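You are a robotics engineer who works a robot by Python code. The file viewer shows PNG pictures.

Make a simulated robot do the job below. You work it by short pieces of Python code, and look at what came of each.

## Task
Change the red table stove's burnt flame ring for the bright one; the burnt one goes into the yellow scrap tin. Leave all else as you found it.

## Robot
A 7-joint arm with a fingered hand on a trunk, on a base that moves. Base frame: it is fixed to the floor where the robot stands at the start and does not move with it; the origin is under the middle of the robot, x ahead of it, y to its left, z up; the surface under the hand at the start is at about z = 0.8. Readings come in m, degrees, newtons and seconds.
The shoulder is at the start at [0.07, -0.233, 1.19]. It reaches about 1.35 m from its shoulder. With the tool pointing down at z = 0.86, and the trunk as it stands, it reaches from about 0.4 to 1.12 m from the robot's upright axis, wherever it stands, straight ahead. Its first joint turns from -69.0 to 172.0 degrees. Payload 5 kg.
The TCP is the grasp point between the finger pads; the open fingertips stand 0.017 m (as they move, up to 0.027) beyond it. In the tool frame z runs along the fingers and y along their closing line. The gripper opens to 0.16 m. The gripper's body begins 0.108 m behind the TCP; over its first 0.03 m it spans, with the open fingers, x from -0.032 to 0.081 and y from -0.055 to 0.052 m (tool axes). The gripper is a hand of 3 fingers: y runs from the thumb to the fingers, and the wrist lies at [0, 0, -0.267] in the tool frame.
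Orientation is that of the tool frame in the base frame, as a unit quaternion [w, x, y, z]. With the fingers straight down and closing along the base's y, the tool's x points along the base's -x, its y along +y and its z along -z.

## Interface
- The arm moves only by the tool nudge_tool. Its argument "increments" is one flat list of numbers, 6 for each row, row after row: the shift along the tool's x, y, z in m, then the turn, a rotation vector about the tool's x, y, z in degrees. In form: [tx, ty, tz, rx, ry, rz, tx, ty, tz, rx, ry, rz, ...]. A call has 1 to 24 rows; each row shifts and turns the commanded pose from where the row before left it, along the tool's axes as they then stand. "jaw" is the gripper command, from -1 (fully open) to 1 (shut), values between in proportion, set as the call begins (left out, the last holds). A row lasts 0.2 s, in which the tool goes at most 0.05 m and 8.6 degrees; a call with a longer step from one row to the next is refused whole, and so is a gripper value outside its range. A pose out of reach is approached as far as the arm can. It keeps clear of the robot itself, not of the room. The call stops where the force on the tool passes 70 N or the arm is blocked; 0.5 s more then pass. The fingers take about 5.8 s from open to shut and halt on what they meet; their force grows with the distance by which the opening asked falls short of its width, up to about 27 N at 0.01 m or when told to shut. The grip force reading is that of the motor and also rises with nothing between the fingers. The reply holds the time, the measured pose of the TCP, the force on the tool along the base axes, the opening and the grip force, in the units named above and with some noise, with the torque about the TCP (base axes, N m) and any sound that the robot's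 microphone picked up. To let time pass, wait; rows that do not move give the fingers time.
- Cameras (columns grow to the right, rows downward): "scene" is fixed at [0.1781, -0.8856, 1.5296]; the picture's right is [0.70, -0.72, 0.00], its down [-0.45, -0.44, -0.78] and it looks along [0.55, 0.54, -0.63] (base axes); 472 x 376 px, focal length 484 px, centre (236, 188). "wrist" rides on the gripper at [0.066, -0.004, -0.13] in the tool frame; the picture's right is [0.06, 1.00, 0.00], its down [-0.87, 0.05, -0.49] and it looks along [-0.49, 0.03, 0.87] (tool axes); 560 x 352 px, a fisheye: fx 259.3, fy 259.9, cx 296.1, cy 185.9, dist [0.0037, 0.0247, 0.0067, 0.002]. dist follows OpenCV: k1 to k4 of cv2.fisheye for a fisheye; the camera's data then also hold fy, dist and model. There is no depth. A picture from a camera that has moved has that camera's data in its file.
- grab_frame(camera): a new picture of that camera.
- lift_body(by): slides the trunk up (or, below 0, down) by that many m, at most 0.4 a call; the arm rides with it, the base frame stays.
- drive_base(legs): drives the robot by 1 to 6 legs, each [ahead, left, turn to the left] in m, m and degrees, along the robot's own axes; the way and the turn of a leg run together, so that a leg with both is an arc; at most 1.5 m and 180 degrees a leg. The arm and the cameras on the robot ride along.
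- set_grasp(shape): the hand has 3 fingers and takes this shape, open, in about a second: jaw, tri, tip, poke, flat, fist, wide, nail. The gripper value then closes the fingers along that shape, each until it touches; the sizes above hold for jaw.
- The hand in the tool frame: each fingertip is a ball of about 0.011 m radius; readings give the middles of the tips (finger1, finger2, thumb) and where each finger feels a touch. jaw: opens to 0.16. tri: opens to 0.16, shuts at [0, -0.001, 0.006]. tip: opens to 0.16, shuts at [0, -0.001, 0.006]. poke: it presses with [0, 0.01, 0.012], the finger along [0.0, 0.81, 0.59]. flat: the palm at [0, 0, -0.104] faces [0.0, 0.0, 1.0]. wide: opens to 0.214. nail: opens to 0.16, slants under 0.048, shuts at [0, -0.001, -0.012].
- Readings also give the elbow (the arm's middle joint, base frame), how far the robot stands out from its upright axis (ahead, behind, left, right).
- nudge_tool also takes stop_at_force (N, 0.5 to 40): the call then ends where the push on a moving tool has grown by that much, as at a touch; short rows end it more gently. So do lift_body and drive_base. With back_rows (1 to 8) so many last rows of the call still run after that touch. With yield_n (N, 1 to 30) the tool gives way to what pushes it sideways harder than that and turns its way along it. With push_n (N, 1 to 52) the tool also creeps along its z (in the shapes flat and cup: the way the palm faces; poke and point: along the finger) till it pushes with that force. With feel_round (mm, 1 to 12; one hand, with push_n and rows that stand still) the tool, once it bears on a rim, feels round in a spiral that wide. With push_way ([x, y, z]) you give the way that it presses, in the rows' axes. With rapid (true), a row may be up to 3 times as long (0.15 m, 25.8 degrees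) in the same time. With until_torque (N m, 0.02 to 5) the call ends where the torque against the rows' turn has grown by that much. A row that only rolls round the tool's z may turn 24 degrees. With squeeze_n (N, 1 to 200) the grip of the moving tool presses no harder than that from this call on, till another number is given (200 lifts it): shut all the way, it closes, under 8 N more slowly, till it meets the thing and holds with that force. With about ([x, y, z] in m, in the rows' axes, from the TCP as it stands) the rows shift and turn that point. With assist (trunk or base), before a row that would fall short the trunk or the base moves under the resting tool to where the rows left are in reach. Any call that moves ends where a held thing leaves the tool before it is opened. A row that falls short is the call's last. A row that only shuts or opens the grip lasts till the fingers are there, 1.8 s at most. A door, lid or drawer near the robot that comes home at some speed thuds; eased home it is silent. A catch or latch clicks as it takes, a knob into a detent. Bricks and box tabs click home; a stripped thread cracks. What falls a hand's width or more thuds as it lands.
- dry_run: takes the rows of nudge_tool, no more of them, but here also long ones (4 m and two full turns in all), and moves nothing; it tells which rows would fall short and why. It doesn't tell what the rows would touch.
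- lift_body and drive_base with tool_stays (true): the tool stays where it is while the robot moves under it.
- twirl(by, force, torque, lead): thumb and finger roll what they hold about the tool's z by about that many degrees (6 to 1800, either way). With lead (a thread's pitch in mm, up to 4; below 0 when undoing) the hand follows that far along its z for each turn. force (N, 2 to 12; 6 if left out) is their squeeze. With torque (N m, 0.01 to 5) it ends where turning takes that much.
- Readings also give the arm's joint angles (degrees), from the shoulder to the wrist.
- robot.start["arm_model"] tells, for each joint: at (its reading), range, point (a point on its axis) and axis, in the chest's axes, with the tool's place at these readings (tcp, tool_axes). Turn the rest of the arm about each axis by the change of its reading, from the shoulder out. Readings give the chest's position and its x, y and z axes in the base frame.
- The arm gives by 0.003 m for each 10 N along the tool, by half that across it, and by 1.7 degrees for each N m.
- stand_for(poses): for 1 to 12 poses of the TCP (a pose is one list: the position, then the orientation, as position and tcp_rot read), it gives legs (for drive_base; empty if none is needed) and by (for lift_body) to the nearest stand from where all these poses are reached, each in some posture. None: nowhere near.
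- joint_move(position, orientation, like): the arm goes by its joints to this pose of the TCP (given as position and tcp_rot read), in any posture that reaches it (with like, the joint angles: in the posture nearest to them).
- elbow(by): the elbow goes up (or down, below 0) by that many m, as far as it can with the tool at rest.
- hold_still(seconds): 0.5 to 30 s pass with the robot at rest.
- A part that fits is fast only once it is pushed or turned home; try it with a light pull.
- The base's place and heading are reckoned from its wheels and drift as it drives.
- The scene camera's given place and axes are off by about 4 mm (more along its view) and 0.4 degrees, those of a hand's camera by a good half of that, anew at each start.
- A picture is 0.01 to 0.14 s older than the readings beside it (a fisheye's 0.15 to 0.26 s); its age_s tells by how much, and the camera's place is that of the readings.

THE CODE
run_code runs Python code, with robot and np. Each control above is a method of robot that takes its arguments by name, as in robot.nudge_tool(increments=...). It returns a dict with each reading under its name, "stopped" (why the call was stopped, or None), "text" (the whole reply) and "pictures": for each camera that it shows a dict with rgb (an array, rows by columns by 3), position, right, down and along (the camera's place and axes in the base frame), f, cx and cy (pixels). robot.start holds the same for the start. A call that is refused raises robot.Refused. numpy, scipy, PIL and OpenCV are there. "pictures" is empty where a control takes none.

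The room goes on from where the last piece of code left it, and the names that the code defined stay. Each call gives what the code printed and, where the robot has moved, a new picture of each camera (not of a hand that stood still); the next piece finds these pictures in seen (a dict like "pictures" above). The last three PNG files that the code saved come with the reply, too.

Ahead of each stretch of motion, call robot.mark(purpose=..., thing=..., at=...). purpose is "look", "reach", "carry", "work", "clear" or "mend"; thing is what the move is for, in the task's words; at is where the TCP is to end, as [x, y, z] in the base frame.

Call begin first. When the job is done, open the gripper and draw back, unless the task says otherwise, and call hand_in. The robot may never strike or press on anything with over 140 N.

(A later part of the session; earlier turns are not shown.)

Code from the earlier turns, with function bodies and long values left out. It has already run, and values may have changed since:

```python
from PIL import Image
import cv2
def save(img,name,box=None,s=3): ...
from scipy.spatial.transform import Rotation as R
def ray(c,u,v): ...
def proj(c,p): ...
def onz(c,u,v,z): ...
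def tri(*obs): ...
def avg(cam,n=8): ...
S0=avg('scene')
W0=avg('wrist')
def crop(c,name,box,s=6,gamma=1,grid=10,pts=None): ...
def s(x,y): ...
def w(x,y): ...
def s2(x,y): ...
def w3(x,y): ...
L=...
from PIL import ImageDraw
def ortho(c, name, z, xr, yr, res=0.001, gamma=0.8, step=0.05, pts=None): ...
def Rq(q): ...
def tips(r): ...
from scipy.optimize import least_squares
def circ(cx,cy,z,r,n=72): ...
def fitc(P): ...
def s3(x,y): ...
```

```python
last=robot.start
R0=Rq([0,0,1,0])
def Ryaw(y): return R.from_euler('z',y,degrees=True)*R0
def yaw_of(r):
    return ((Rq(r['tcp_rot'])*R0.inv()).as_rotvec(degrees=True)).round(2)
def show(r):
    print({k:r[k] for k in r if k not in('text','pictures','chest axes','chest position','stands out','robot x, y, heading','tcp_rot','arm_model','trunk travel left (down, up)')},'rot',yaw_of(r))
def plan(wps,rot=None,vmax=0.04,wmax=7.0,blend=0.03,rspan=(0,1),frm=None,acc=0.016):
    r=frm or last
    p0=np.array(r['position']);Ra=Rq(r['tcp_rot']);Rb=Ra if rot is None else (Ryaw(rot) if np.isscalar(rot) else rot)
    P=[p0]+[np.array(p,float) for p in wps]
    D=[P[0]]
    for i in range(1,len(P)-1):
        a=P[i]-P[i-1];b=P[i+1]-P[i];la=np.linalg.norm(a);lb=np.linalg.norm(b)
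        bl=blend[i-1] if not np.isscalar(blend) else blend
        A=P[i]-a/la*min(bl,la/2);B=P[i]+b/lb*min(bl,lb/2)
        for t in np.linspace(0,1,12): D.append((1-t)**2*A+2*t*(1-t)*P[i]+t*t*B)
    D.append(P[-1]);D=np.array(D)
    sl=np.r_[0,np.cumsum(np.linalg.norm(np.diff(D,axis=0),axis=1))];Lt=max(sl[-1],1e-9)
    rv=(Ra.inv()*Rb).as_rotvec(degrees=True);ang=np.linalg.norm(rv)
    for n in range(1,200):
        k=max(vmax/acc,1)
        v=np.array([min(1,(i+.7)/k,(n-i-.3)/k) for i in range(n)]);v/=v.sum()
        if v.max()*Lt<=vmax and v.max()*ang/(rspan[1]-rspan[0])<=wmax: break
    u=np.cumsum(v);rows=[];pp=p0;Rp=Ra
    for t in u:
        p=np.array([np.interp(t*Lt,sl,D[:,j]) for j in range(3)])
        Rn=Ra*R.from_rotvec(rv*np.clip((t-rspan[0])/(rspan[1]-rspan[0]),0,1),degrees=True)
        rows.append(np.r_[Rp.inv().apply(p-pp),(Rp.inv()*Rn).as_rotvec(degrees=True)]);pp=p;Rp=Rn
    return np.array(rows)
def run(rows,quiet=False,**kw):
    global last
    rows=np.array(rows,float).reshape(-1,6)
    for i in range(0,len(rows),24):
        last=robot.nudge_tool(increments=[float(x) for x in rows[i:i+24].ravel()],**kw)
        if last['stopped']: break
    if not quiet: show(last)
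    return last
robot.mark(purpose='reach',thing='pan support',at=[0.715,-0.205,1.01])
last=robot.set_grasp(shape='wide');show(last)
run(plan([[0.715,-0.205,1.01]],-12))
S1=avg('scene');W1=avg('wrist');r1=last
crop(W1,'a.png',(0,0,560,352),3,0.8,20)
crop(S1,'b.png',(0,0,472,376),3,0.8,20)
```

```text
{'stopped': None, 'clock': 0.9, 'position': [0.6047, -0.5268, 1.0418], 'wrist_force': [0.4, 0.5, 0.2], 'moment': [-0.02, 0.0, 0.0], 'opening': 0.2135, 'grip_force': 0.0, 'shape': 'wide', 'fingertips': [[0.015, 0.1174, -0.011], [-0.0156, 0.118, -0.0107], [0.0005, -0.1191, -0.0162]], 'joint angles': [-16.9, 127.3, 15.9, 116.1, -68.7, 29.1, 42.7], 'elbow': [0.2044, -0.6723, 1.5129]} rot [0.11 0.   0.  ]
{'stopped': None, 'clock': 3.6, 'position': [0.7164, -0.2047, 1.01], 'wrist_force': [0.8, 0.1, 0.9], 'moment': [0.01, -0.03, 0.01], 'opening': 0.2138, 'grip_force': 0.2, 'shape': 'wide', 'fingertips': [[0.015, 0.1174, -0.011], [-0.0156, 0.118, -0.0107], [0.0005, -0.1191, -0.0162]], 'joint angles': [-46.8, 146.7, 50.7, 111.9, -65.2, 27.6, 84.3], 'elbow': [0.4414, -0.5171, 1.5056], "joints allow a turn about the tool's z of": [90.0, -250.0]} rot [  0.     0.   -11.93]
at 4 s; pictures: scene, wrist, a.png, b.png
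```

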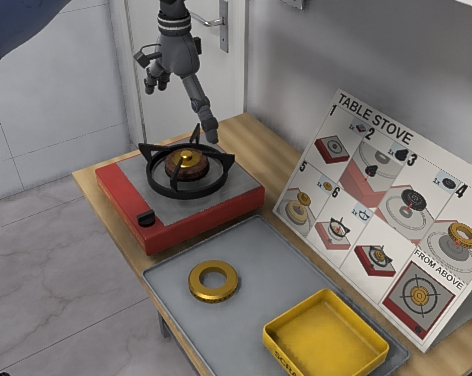

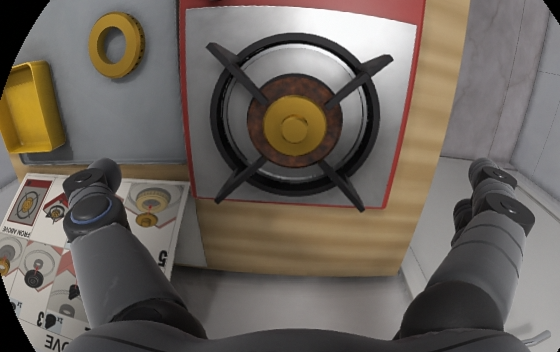

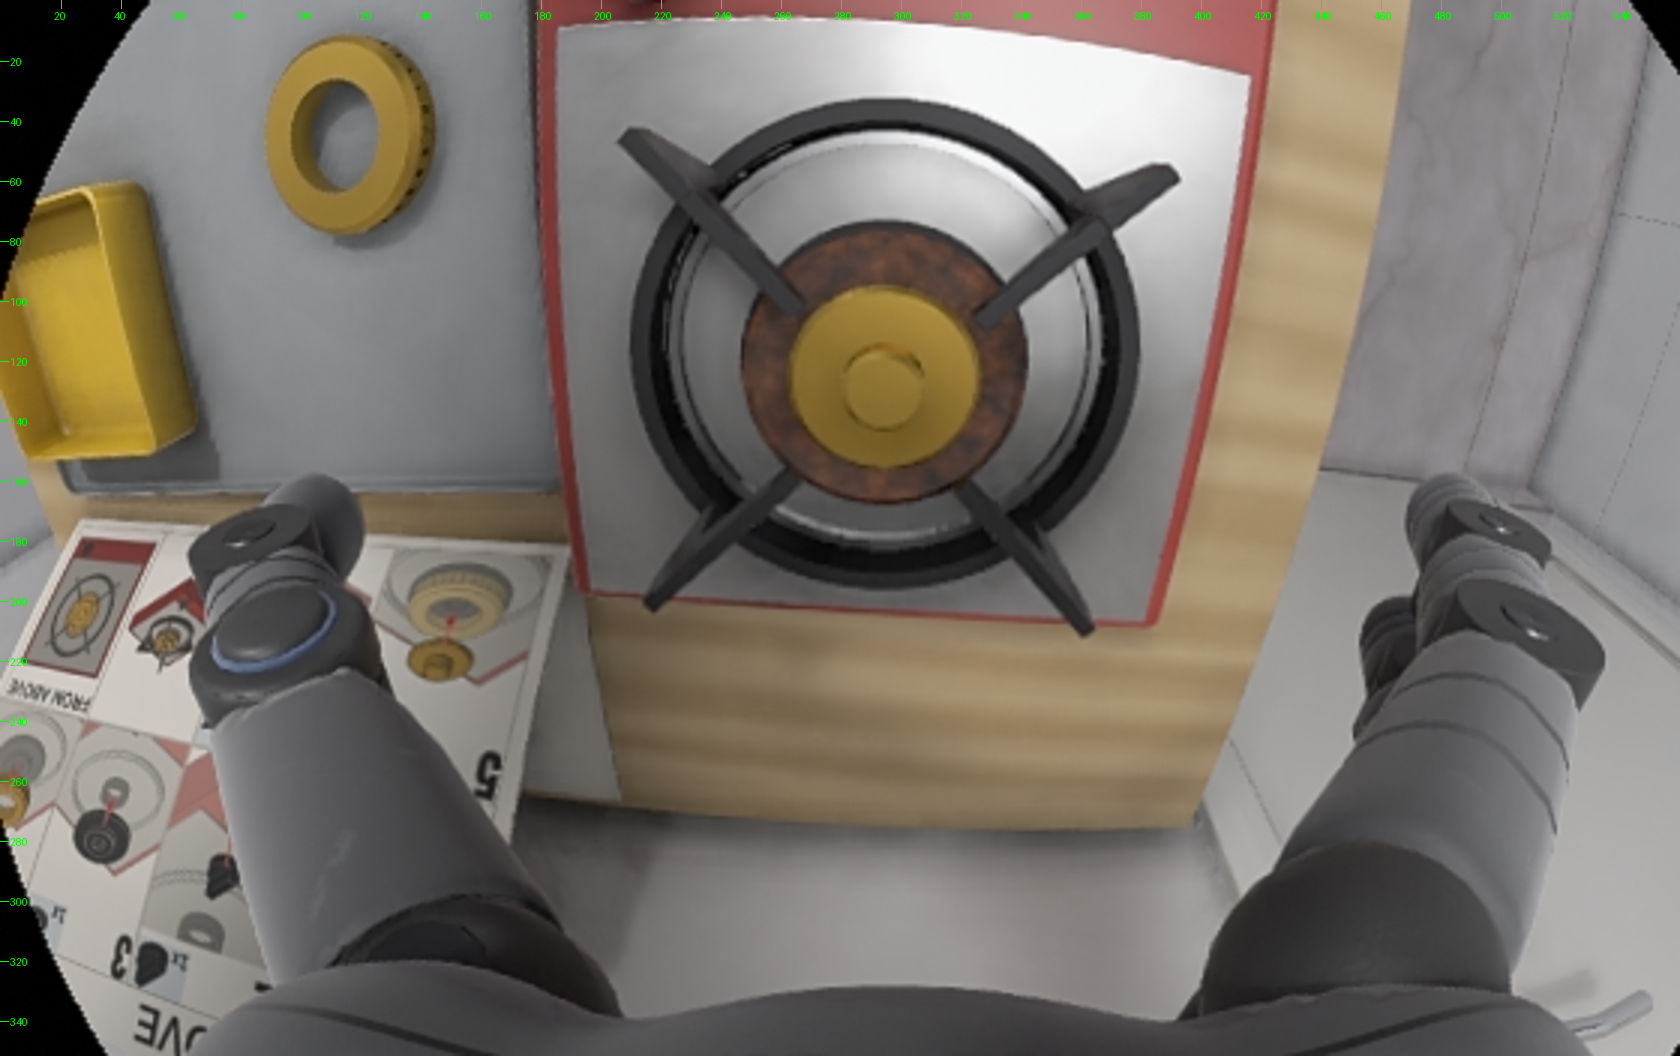

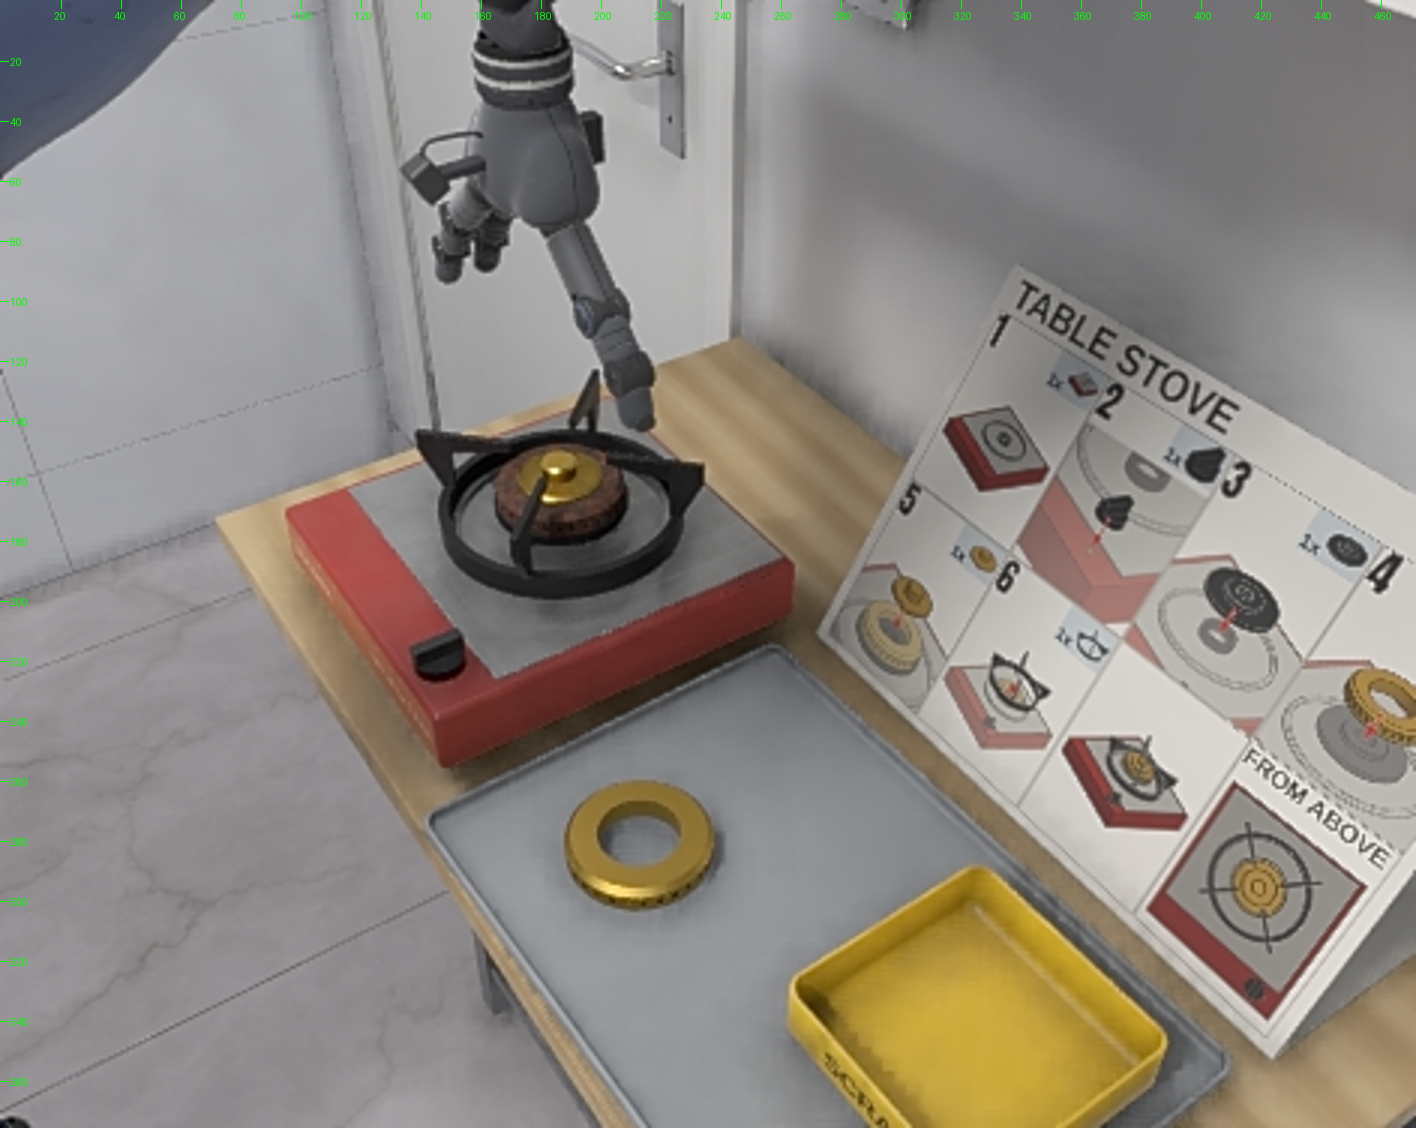

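```python
crop(W1,'a.png',(175,0,425,220),6,0.7,10)
crop(S1,'b.png',(110,110,270,230),9,0.7,10)
crop(W1,'c.png',(0,0,200,200),6,0.7,10)
```

```text
at 4 s; pictures: a.png, b.png, c.png
```

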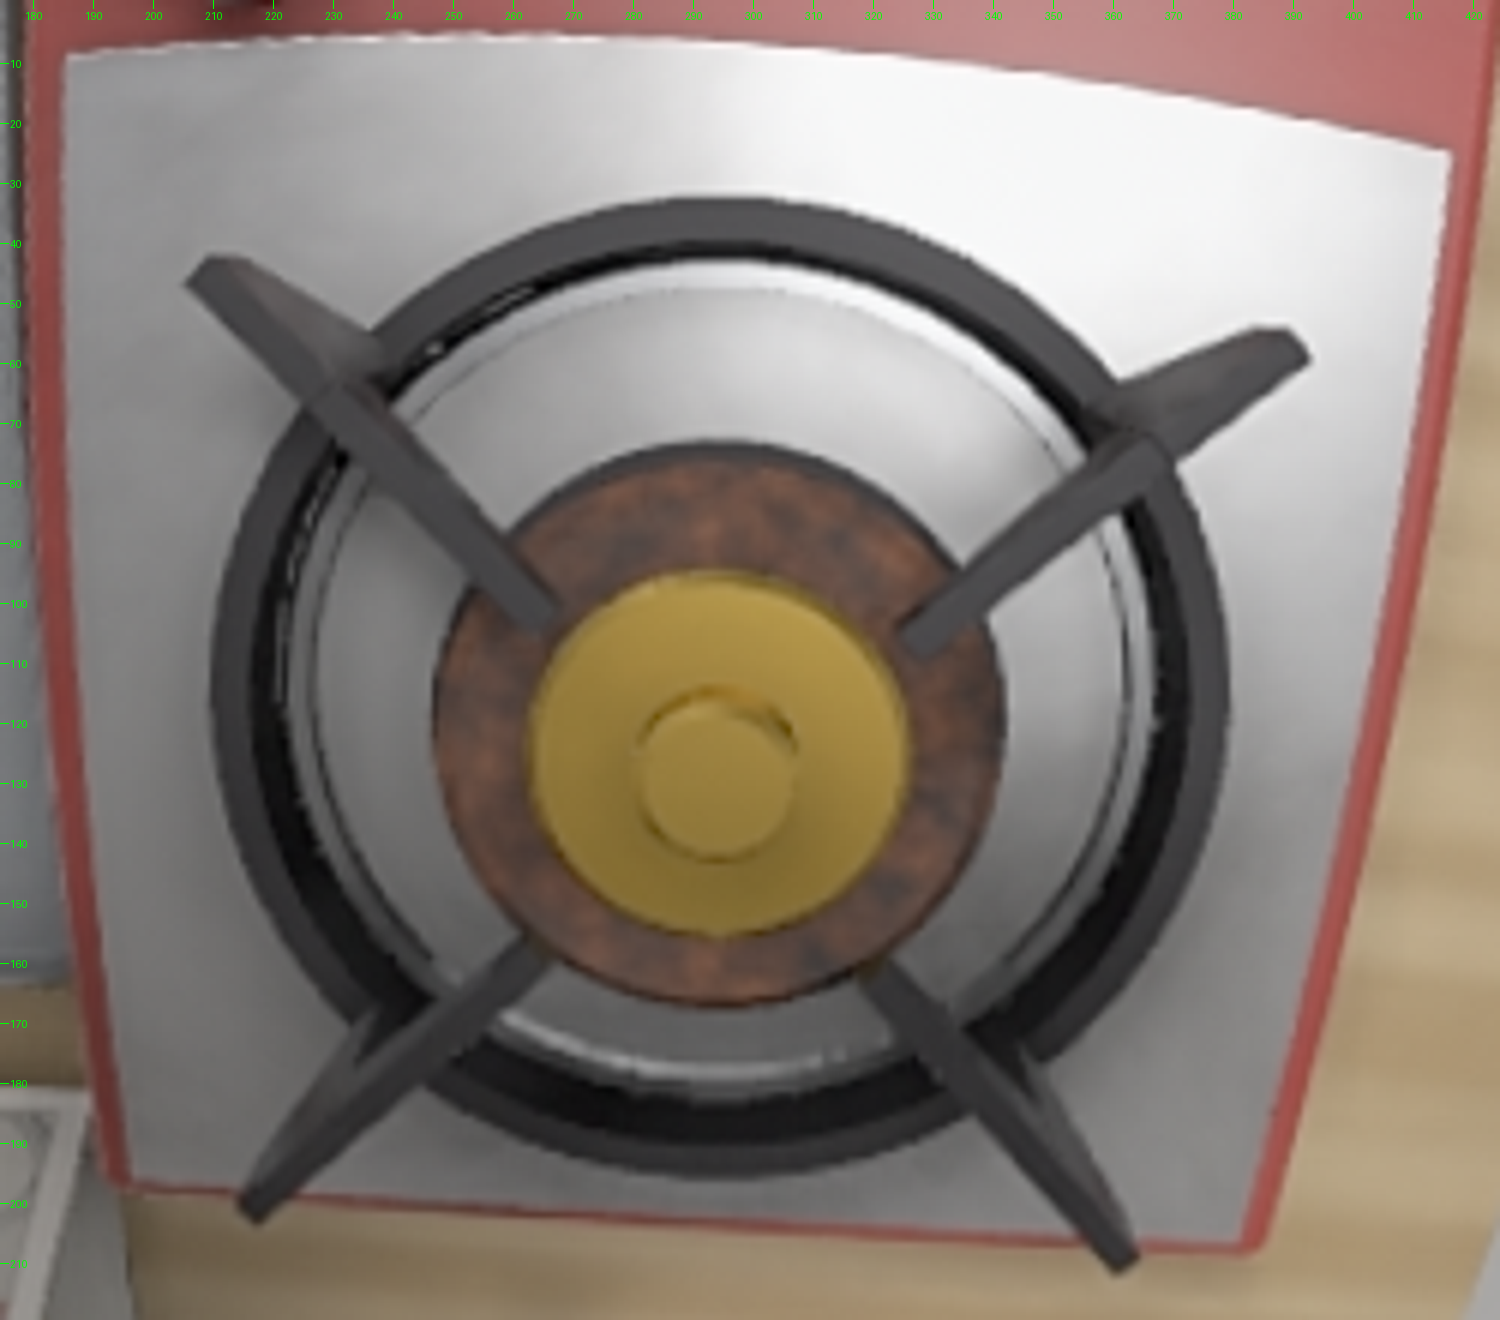

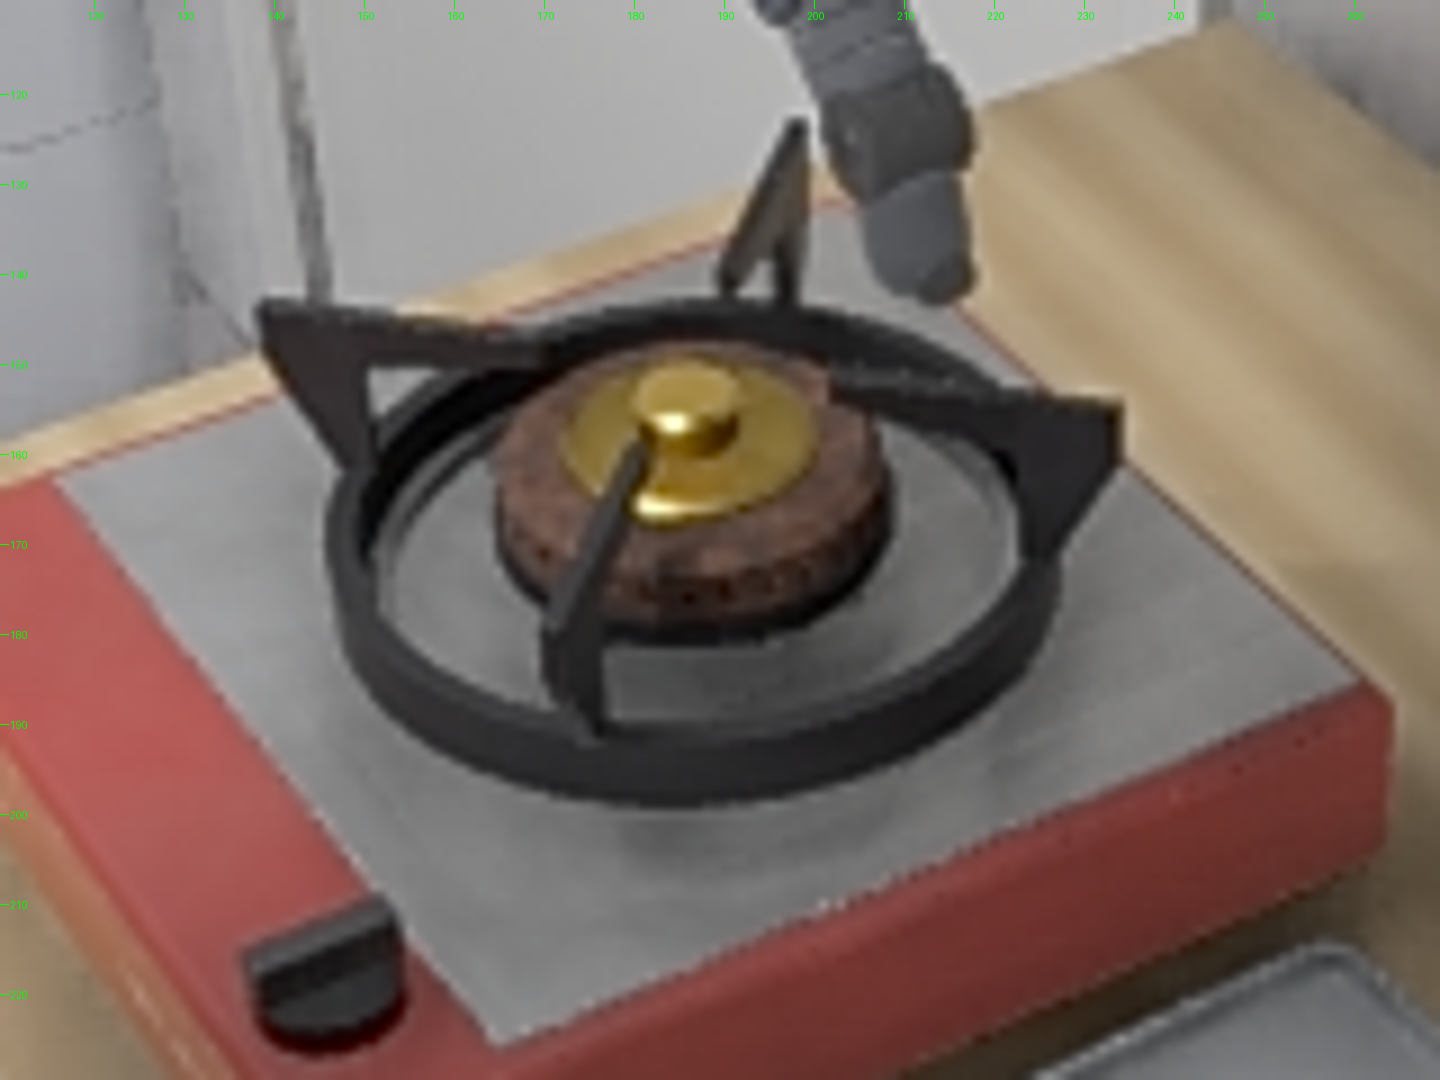

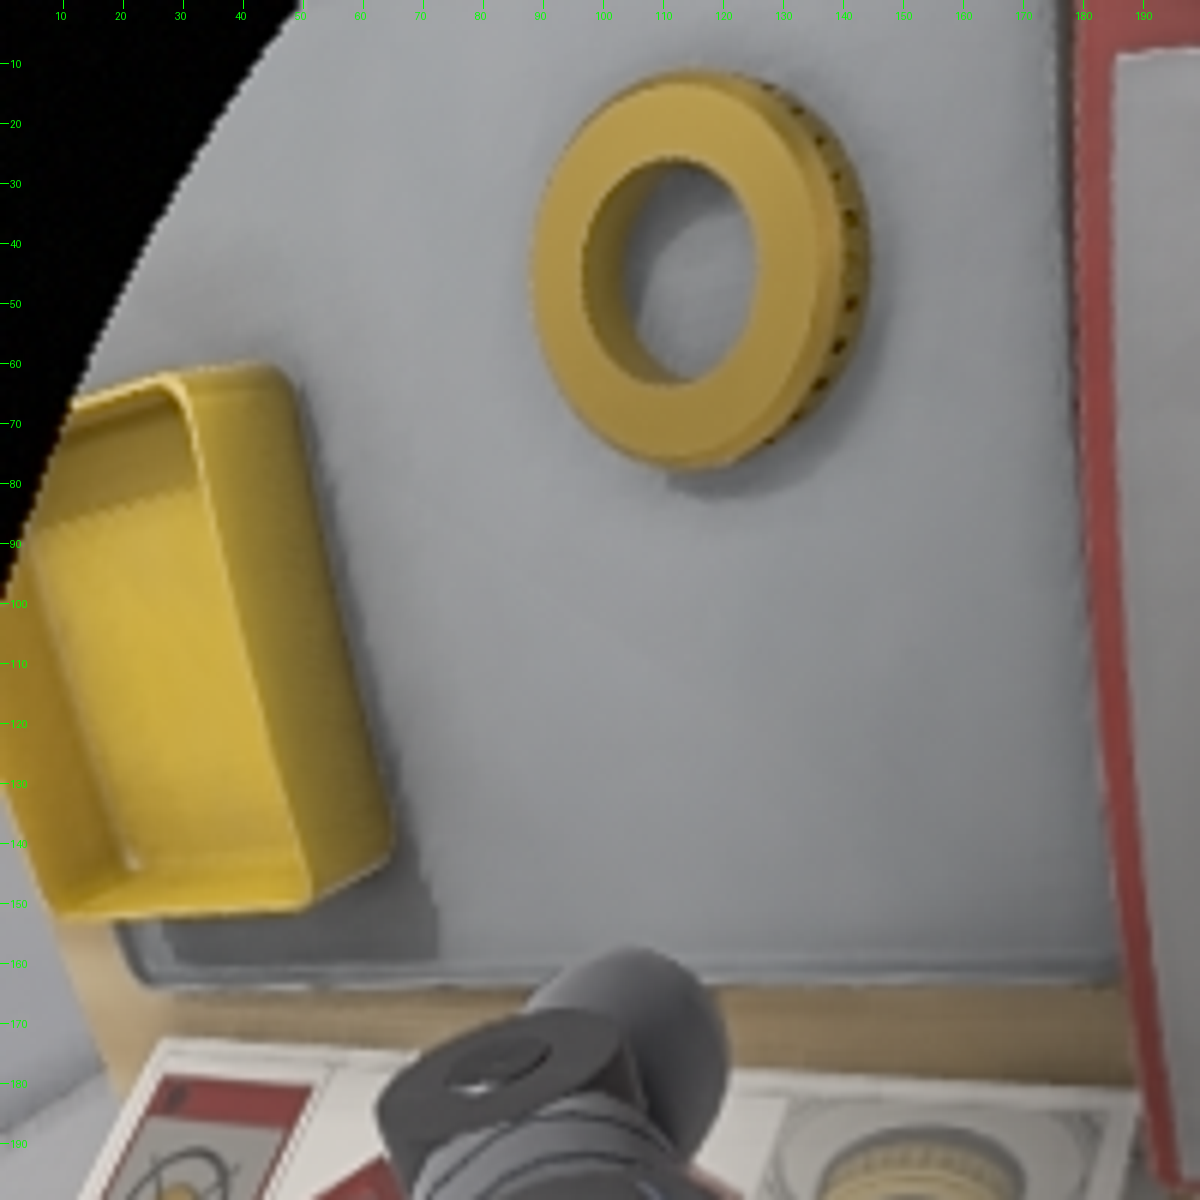

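```python
def sb(x,y): return (S1,110+x/9-.5,110+y/9-.5)
def wa(x,y): return (W1,175+x/6-.5,y/6-.5)
def wc(x,y): return (W1,x/6-.5,y/6-.5)
OBS={'plate fr':[sb(498,1047),w(745,436),wa(65,55)],'plate fl':[sb(50,478),w(1192,697),wa(1451,151)],
'plate br':[sb(1362,680),w(414,1087),wa(131,1183)],'plate bl':[s3(778,225),wa(1240,1241)],
'prong fr':[sb(551,625),w(931,716),wa(198,272)],'prong fl':[sb(258,305),w(1198,854),wa(1299,346)],
'prong br':[sb(1123,402),wa(247,1216)],'prong bl':[sb(797,119),wa(1130,1266)],
'knob':[sb(688,392),wa(718,784)],'ring':[s(798,886),w(252,331),wc(671,271)],
'table bl':[(S1,740/3-.5,337/3-.5),(W1,1192/3-.5,824/3-.5)],'sheet r':[s2(972,815),wc(162,1040)],
'sheet l':[s(1154,486),w(279,997)],
'tin bl':[s2(480,494),w3(690,478),wc(305,905)],'tin fl':[s2(170,692),w3(745,170),wc(178,385)],'tin br':[s2(791,785),w3(426,420),wc(58,915)]}
def corr(c,d):
    B=np.stack([c['right'],c['down'],c['along']],1)
    o=dict(c);o['position']=c['position']+B@d[:3]
    B2=B@R.from_rotvec(d[3:6],degrees=True).as_matrix()
    o['right'],o['down'],o['along']=B2.T
    return o
DS=np.zeros(6);DW=np.zeros(6)
def C(c): return corr(c,DW if c.get('model')=='fisheye' else DS)
def ba(OBS,groups=('plate','prong','tin','sheet')):
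    global DS,DW
    names=list(OBS);x0=np.r_[np.zeros(12),np.concatenate([tri(*OBS[k])[0] for k in names])]
    def f(x):
        P=x[12:].reshape(-1,3);res=[x[:6]/[.004,.004,.008,.4,.4,.4],x[6:12]/[.0022,.0022,.004,.25,.25,.25]]
        for k,p in zip(names,P):
            for c,u,v in OBS[k]:
                cc=corr(c,x[6:12] if c.get('model')=='fisheye' else x[:6])
                res.append((proj(cc,p)[0]-[u,v])/(1.2 if k[:3] in('tin','tab') else 0.4))
        for g in groups:
            z=np.array([p[2] for k,p in zip(names,P) if k.startswith(g)]);res.append((z-z.mean())/0.0003)
        return np.concatenate(res)
    o=least_squares(f,x0,x_scale=np.r_[[.004]*3,[.4]*3,[.004]*3,[.4]*3,np.full(len(x0)-12,.004)])
    DS,DW=o.x[:6],o.x[6:12];sd=np.sqrt(np.diag(np.linalg.inv(o.jac.T@o.jac)))
    print('cost',o.cost,len(o.fun)-len(o.x),DS.round(4),DW.round(4))
    out={}
    for i,k in enumerate(names):
        p=o.x[12+3*i:15+3*i];out[k]=p
        print(k,p.round(4),sd[12+3*i:15+3*i].round(4),[(proj(C(c),p)[0]-[u,v]).round(1).tolist() for c,u,v in OBS[k]])
    return out
PT=ba(OBS)
```

```text
cost 16.432382014314936 47 [-1.900e-03  3.300e-03  1.000e-04 -3.999e-01  4.011e-01  2.832e-01] [-0.0017  0.0008 -0.0015  0.1827 -0.0135  0.4544]
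plate fr [ 0.5773 -0.3041  0.8572] [0.0026 0.002  0.0031] [[0.0, -0.3], [0.0, -0.2], [-0.1, 0.1]]
plate fl [ 0.6322 -0.0592  0.8573] [0.0026 0.0022 0.0031] [[0.3, -0.0], [0.1, -0.4], [0.1, 0.1]]
plate br [ 0.8049 -0.3559  0.8573] [0.0024 0.0018 0.0031] [[-0.3, -0.3], [-0.6, 0.5], [0.2, -0.5]]
plate bl [ 0.8606 -0.11    0.8573] [0.0024 0.002  0.0031] [[0.1, 0.0], [0.0, -0.0]]
prong fr [ 0.6307 -0.2667  0.9233] [0.0025 0.002  0.0031] [[-0.3, 0.4], [0.1, 0.6], [-0.1, -0.1]]
prong fl [ 0.6644 -0.1171  0.9233] [0.0025 0.0021 0.0031] [[-0.0, -0.3], [-0.0, -0.1], [-0.0, -0.0]]
prong br [ 0.7799 -0.3002  0.9234] [0.0023 0.0019 0.0031] [[-0.0, 0.5], [0.1, 0.1]]
prong bl [ 0.814  -0.1503  0.9234] [0.0024 0.0019 0.0031] [[0.3, -0.1], [0.0, -0.1]]
knob [ 0.7221 -0.2087  0.9118] [0.0024 0.0019 0.0033] [[-0.2, 0.1], [-0.0, 0.1]]
ring [ 0.5749 -0.4406  0.8148] [0.0026 0.002  0.0031] [[-0.1, 0.1], [0.2, -0.2], [-0.1, 0.3]]
table bl [ 1.0944 -0.0459  0.7913] [0.0097 0.0054 0.0083] [[0.2, -0.5], [-0.1, -0.4]]
sheet r [ 0.7182 -0.802   0.7975] [0.0025 0.0022 0.0034] [[0.0, -0.1], [-0.0, -0.1]]
sheet l [ 0.8104 -0.3881  0.7975] [0.0027 0.0021 0.0034] [[0.2, 0.1], [0.2, -0.0]]
tin bl [ 0.6861 -0.6196  0.8377] [0.0027 0.0023 0.0034] [[0.8, -0.2], [-0.2, 0.0], [0.9, -1.1]]
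tin fl [ 0.5446 -0.5925  0.8377] [0.0028 0.0023 0.0034] [[-1.0, 0.2], [-0.6, 1.0], [-0.1, -0.5]]
tin br [ 0.6583 -0.7598  0.8376] [0.0027 0.0024 0.0034] [[0.2, -0.1], [0.6, 0.7], [-1.4, -0.6]]
at 4 s; pictures: none, as the robot has not moved
```

```python
def oz(o,z): return onz(C(o[0]),o[1],o[2],z)
for z in (0.869,0.872,0.875):
    print(z,'sup outer',fitc([oz(wa(*p),z) for p in [(720,196),(210,690),(1231,700),(720,1180),(970,260),(500,240),(470,1113),(310,960),(1140,960)]]),
      'scene',fitc([oz(sb(*p),z) for p in [(324,535),(690,296),(850,318),(500,330),(690,747),(1062,560),(440,690)]]))
print('sup inner',fitc([oz(wa(*p),.872) for p in [(720,240),(252,690),(1189,700),(720,1146)]]))
print('rim outer',fitc([oz(wa(*p),.858) for p in [(720,258),(275,690),(1155,700),(720,1101)]]))
print('rim inner',fitc([oz(wa(*p),.858) for p in [(720,289),(315,690),(1122,700),(720,1063)]]))
for z in (0.888,0.892,0.896):
    print(z,'burnt',fitc([oz(wa(*p),z) for p in [(720,462),(438,730),(1000,730),(720,1003)]]),'cap',fitc([oz(wa(*p),z+.003) for p in [(720,568),(527,750),(911,750),(720,937)]]),fitc([oz(sb(*p),z+.003) for p in [(563,435),(820,435),(690,355),(690,524)]]))
print('knob',fitc([oz(wa(*p),.911) for p in [(718,702),(638,782),(798,782),(718,862)]]))
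print('new out',fitc([oz(w(*p),.811) for p in [(250,165),(88,330),(410,330),(250,491)]]),'in',fitc([oz(w(*p),.8148) for p in [(252,238),(160,331),(345,331),(252,424)]]))
cx,cy=.7222,-.2086
pts=[circ(cx,cy,.8573,.0885),circ(cx,cy,.873,.0885),circ(cx,cy,.893,.045),circ(cx,cy,.877,.046),circ(cx,cy,.897,.030),circ(cx,cy,.9118,.012,24),circ(cx,cy,.899,.012,24),circ(.5749,-.4406,.8148,.043),circ(.5749,-.4406,.7975,.046)]
crop(C(S1),'a.png',(130,120,260,310),8,0.7,10,pts)
ortho(C(W1),'b.png',0.795,(0.42,1.2),(-0.85,0.15),pts=[circ(.945,-.235,.795,.0885)])
ortho(C(S1),'c.png',0.795,(0.42,1.2),(-0.85,0.15),pts=[circ(.945,-.235,.795,.0885),circ(.675,-.52,.795,.0885),circ(.5749,-.4406,.7975,.046)])
```

```text
0.869 sup outer [ 0.7242 -0.2084  0.094   0.0008] scene [ 0.7295 -0.1998  0.0933  0.0021]
0.872 sup outer [ 0.7234 -0.2083  0.093   0.0008] scene [ 0.727  -0.203   0.0929  0.0021]
0.875 sup outer [ 0.7226 -0.2081  0.092   0.0008] scene [ 0.7244 -0.2061  0.0925  0.0021]
sup inner [ 7.237e-01 -2.085e-01  8.550e-02  2.000e-04]
rim outer [ 7.235e-01 -2.096e-01  8.350e-02  3.000e-04]
rim inner [ 7.220e-01 -2.086e-01  7.620e-02  3.000e-04]
0.888 burnt [ 7.225e-01 -2.086e-01  4.770e-02  1.000e-04] cap [ 7.240e-01 -2.088e-01  3.220e-02  1.000e-04] [ 0.7288 -0.2009  0.0338  0.0019]
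0.892 burnt [ 7.214e-01 -2.084e-01  4.700e-02  1.000e-04] cap [ 7.228e-01 -2.086e-01  3.170e-02  1.000e-04] [ 0.7253 -0.2052  0.0336  0.0019]
0.896 burnt [ 7.203e-01 -2.082e-01  4.620e-02  1.000e-04] cap [ 7.217e-01 -2.084e-01  3.120e-02  1.000e-04] [ 0.7218 -0.2095  0.0334  0.0018]
knob [ 7.222e-01 -2.086e-01  1.270e-02  3.000e-04]
new out [ 5.755e-01 -4.395e-01  4.700e-02  1.000e-04] in [ 5.754e-01 -4.403e-01  2.660e-02  1.000e-04]
at 4 s; pictures: a.png, b.png, c.png
```

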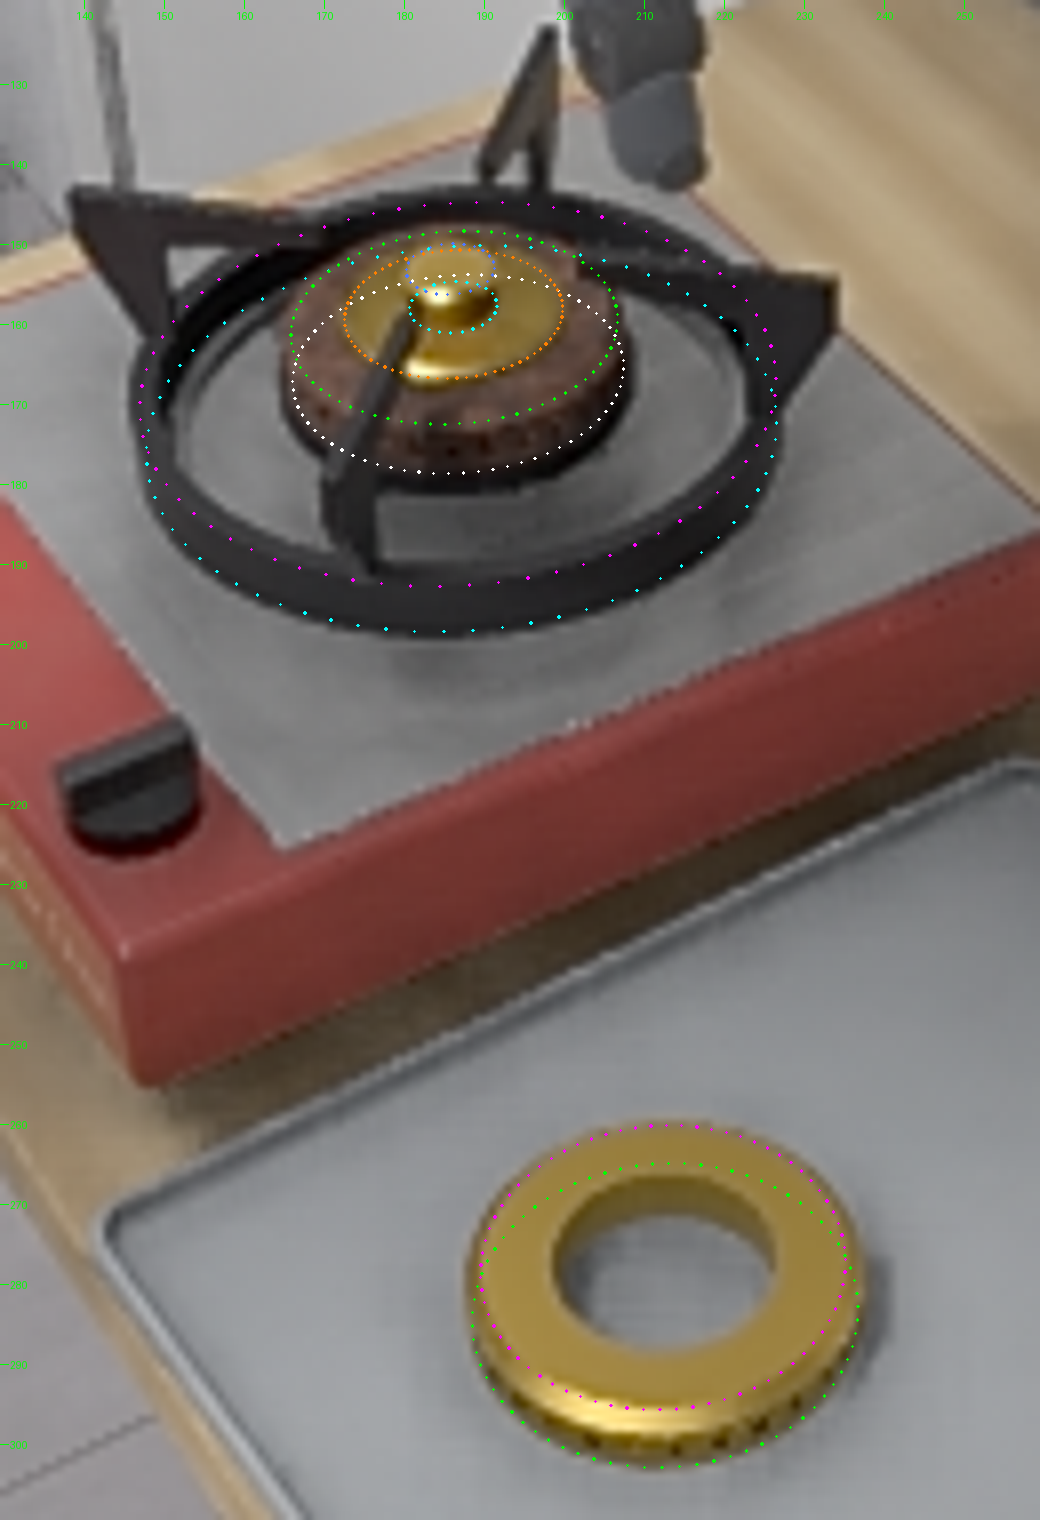

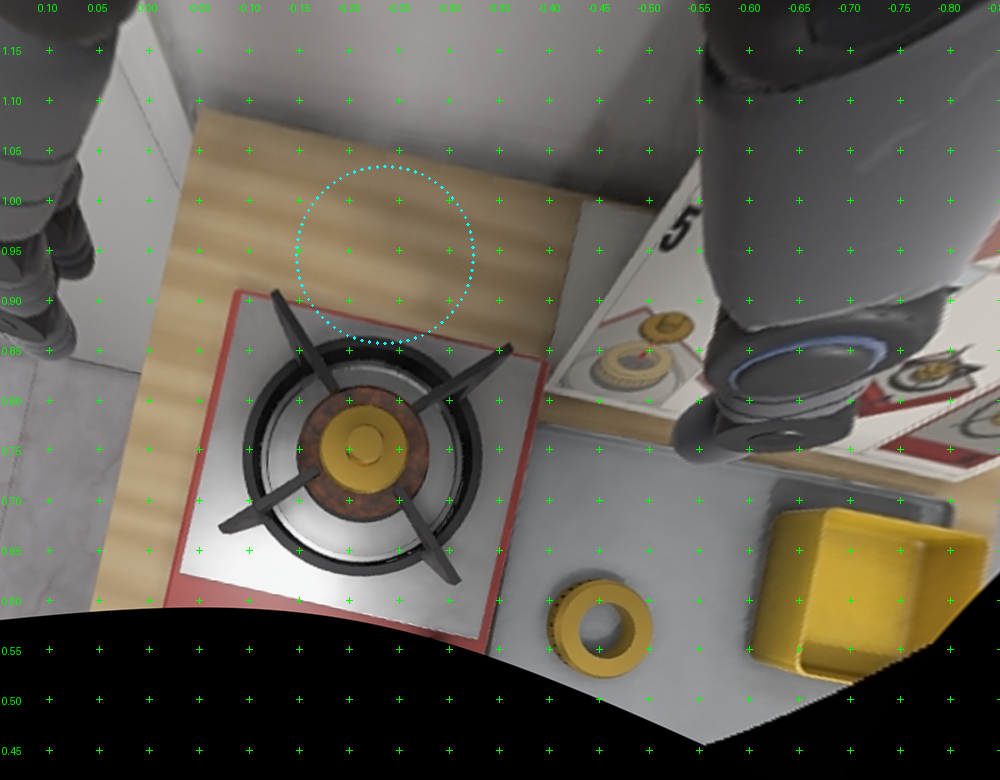

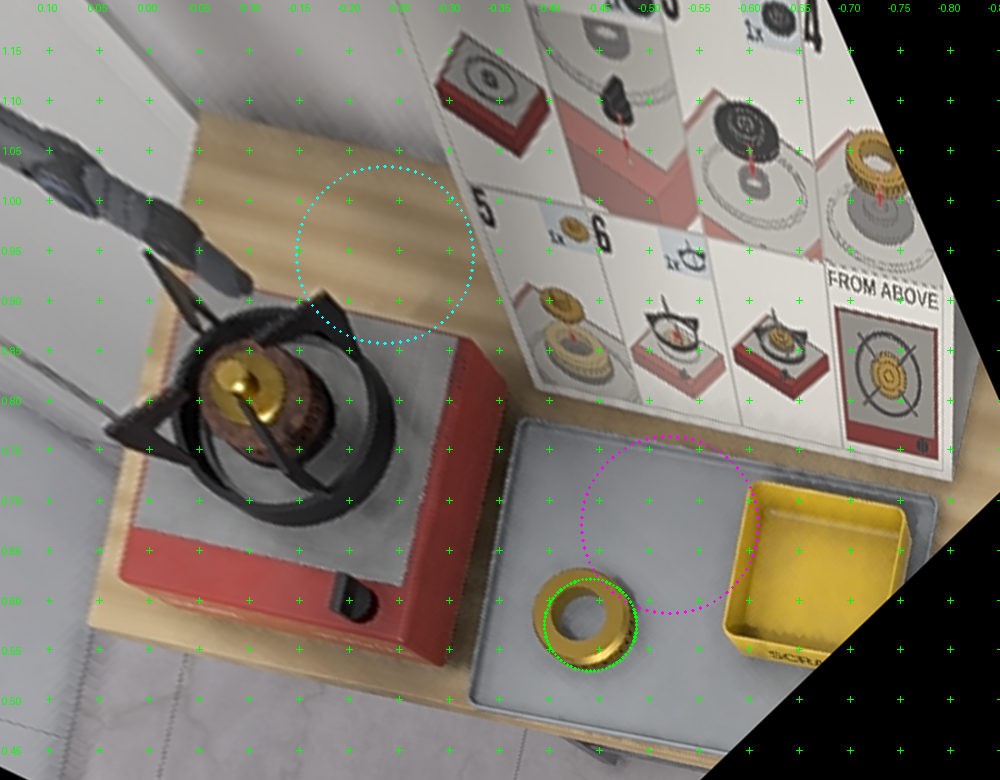

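```python
crop(S1,'a.png',(230,0,472,170),6,0.8,10)
crop(W1,'b.png',(380,100,560,352),5,0.8,10)
crop(W0,'c.png',(0,0,200,352),4,0.8,20)
print([oz((W1,x/3,y/3),0).round(3) for x,y in [(1322,468),(1420,474),(1530,492)]])
print([oz((W0,x/3,y/3),0).round(3) for x,y in [(0,503),(170,410),(340,325)]])
for u,v in [(440,0),(471,9),(290,5),(300,9)]: print(u,v,ray(C(S1),u,v).round(3))
print(tri((C(S1),1016/3,264/3),(C(W1),500/3,925/3)))
```

```text
[array([1.227, 0.491, 0.   ]), array([1.265, 0.717, 0.   ]), array([1.34, 1.03, 0.  ])]
[array([ 1.148, -2.872,  0.   ]), array([ 0.918, -2.007,  0.   ]), array([ 0.774, -1.484,  0.   ])]
440 0 [ 0.891  0.348 -0.293]
471 9 [ 0.907  0.296 -0.3  ]
290 5 [ 0.751  0.577 -0.322]
300 9 [ 0.761  0.56  -0.328]
(array([ 0.9377, -0.4152,  1.009 ]), array([0.0529, 0.0529]))
at 4 s; pictures: a.png, b.png, c.png
```

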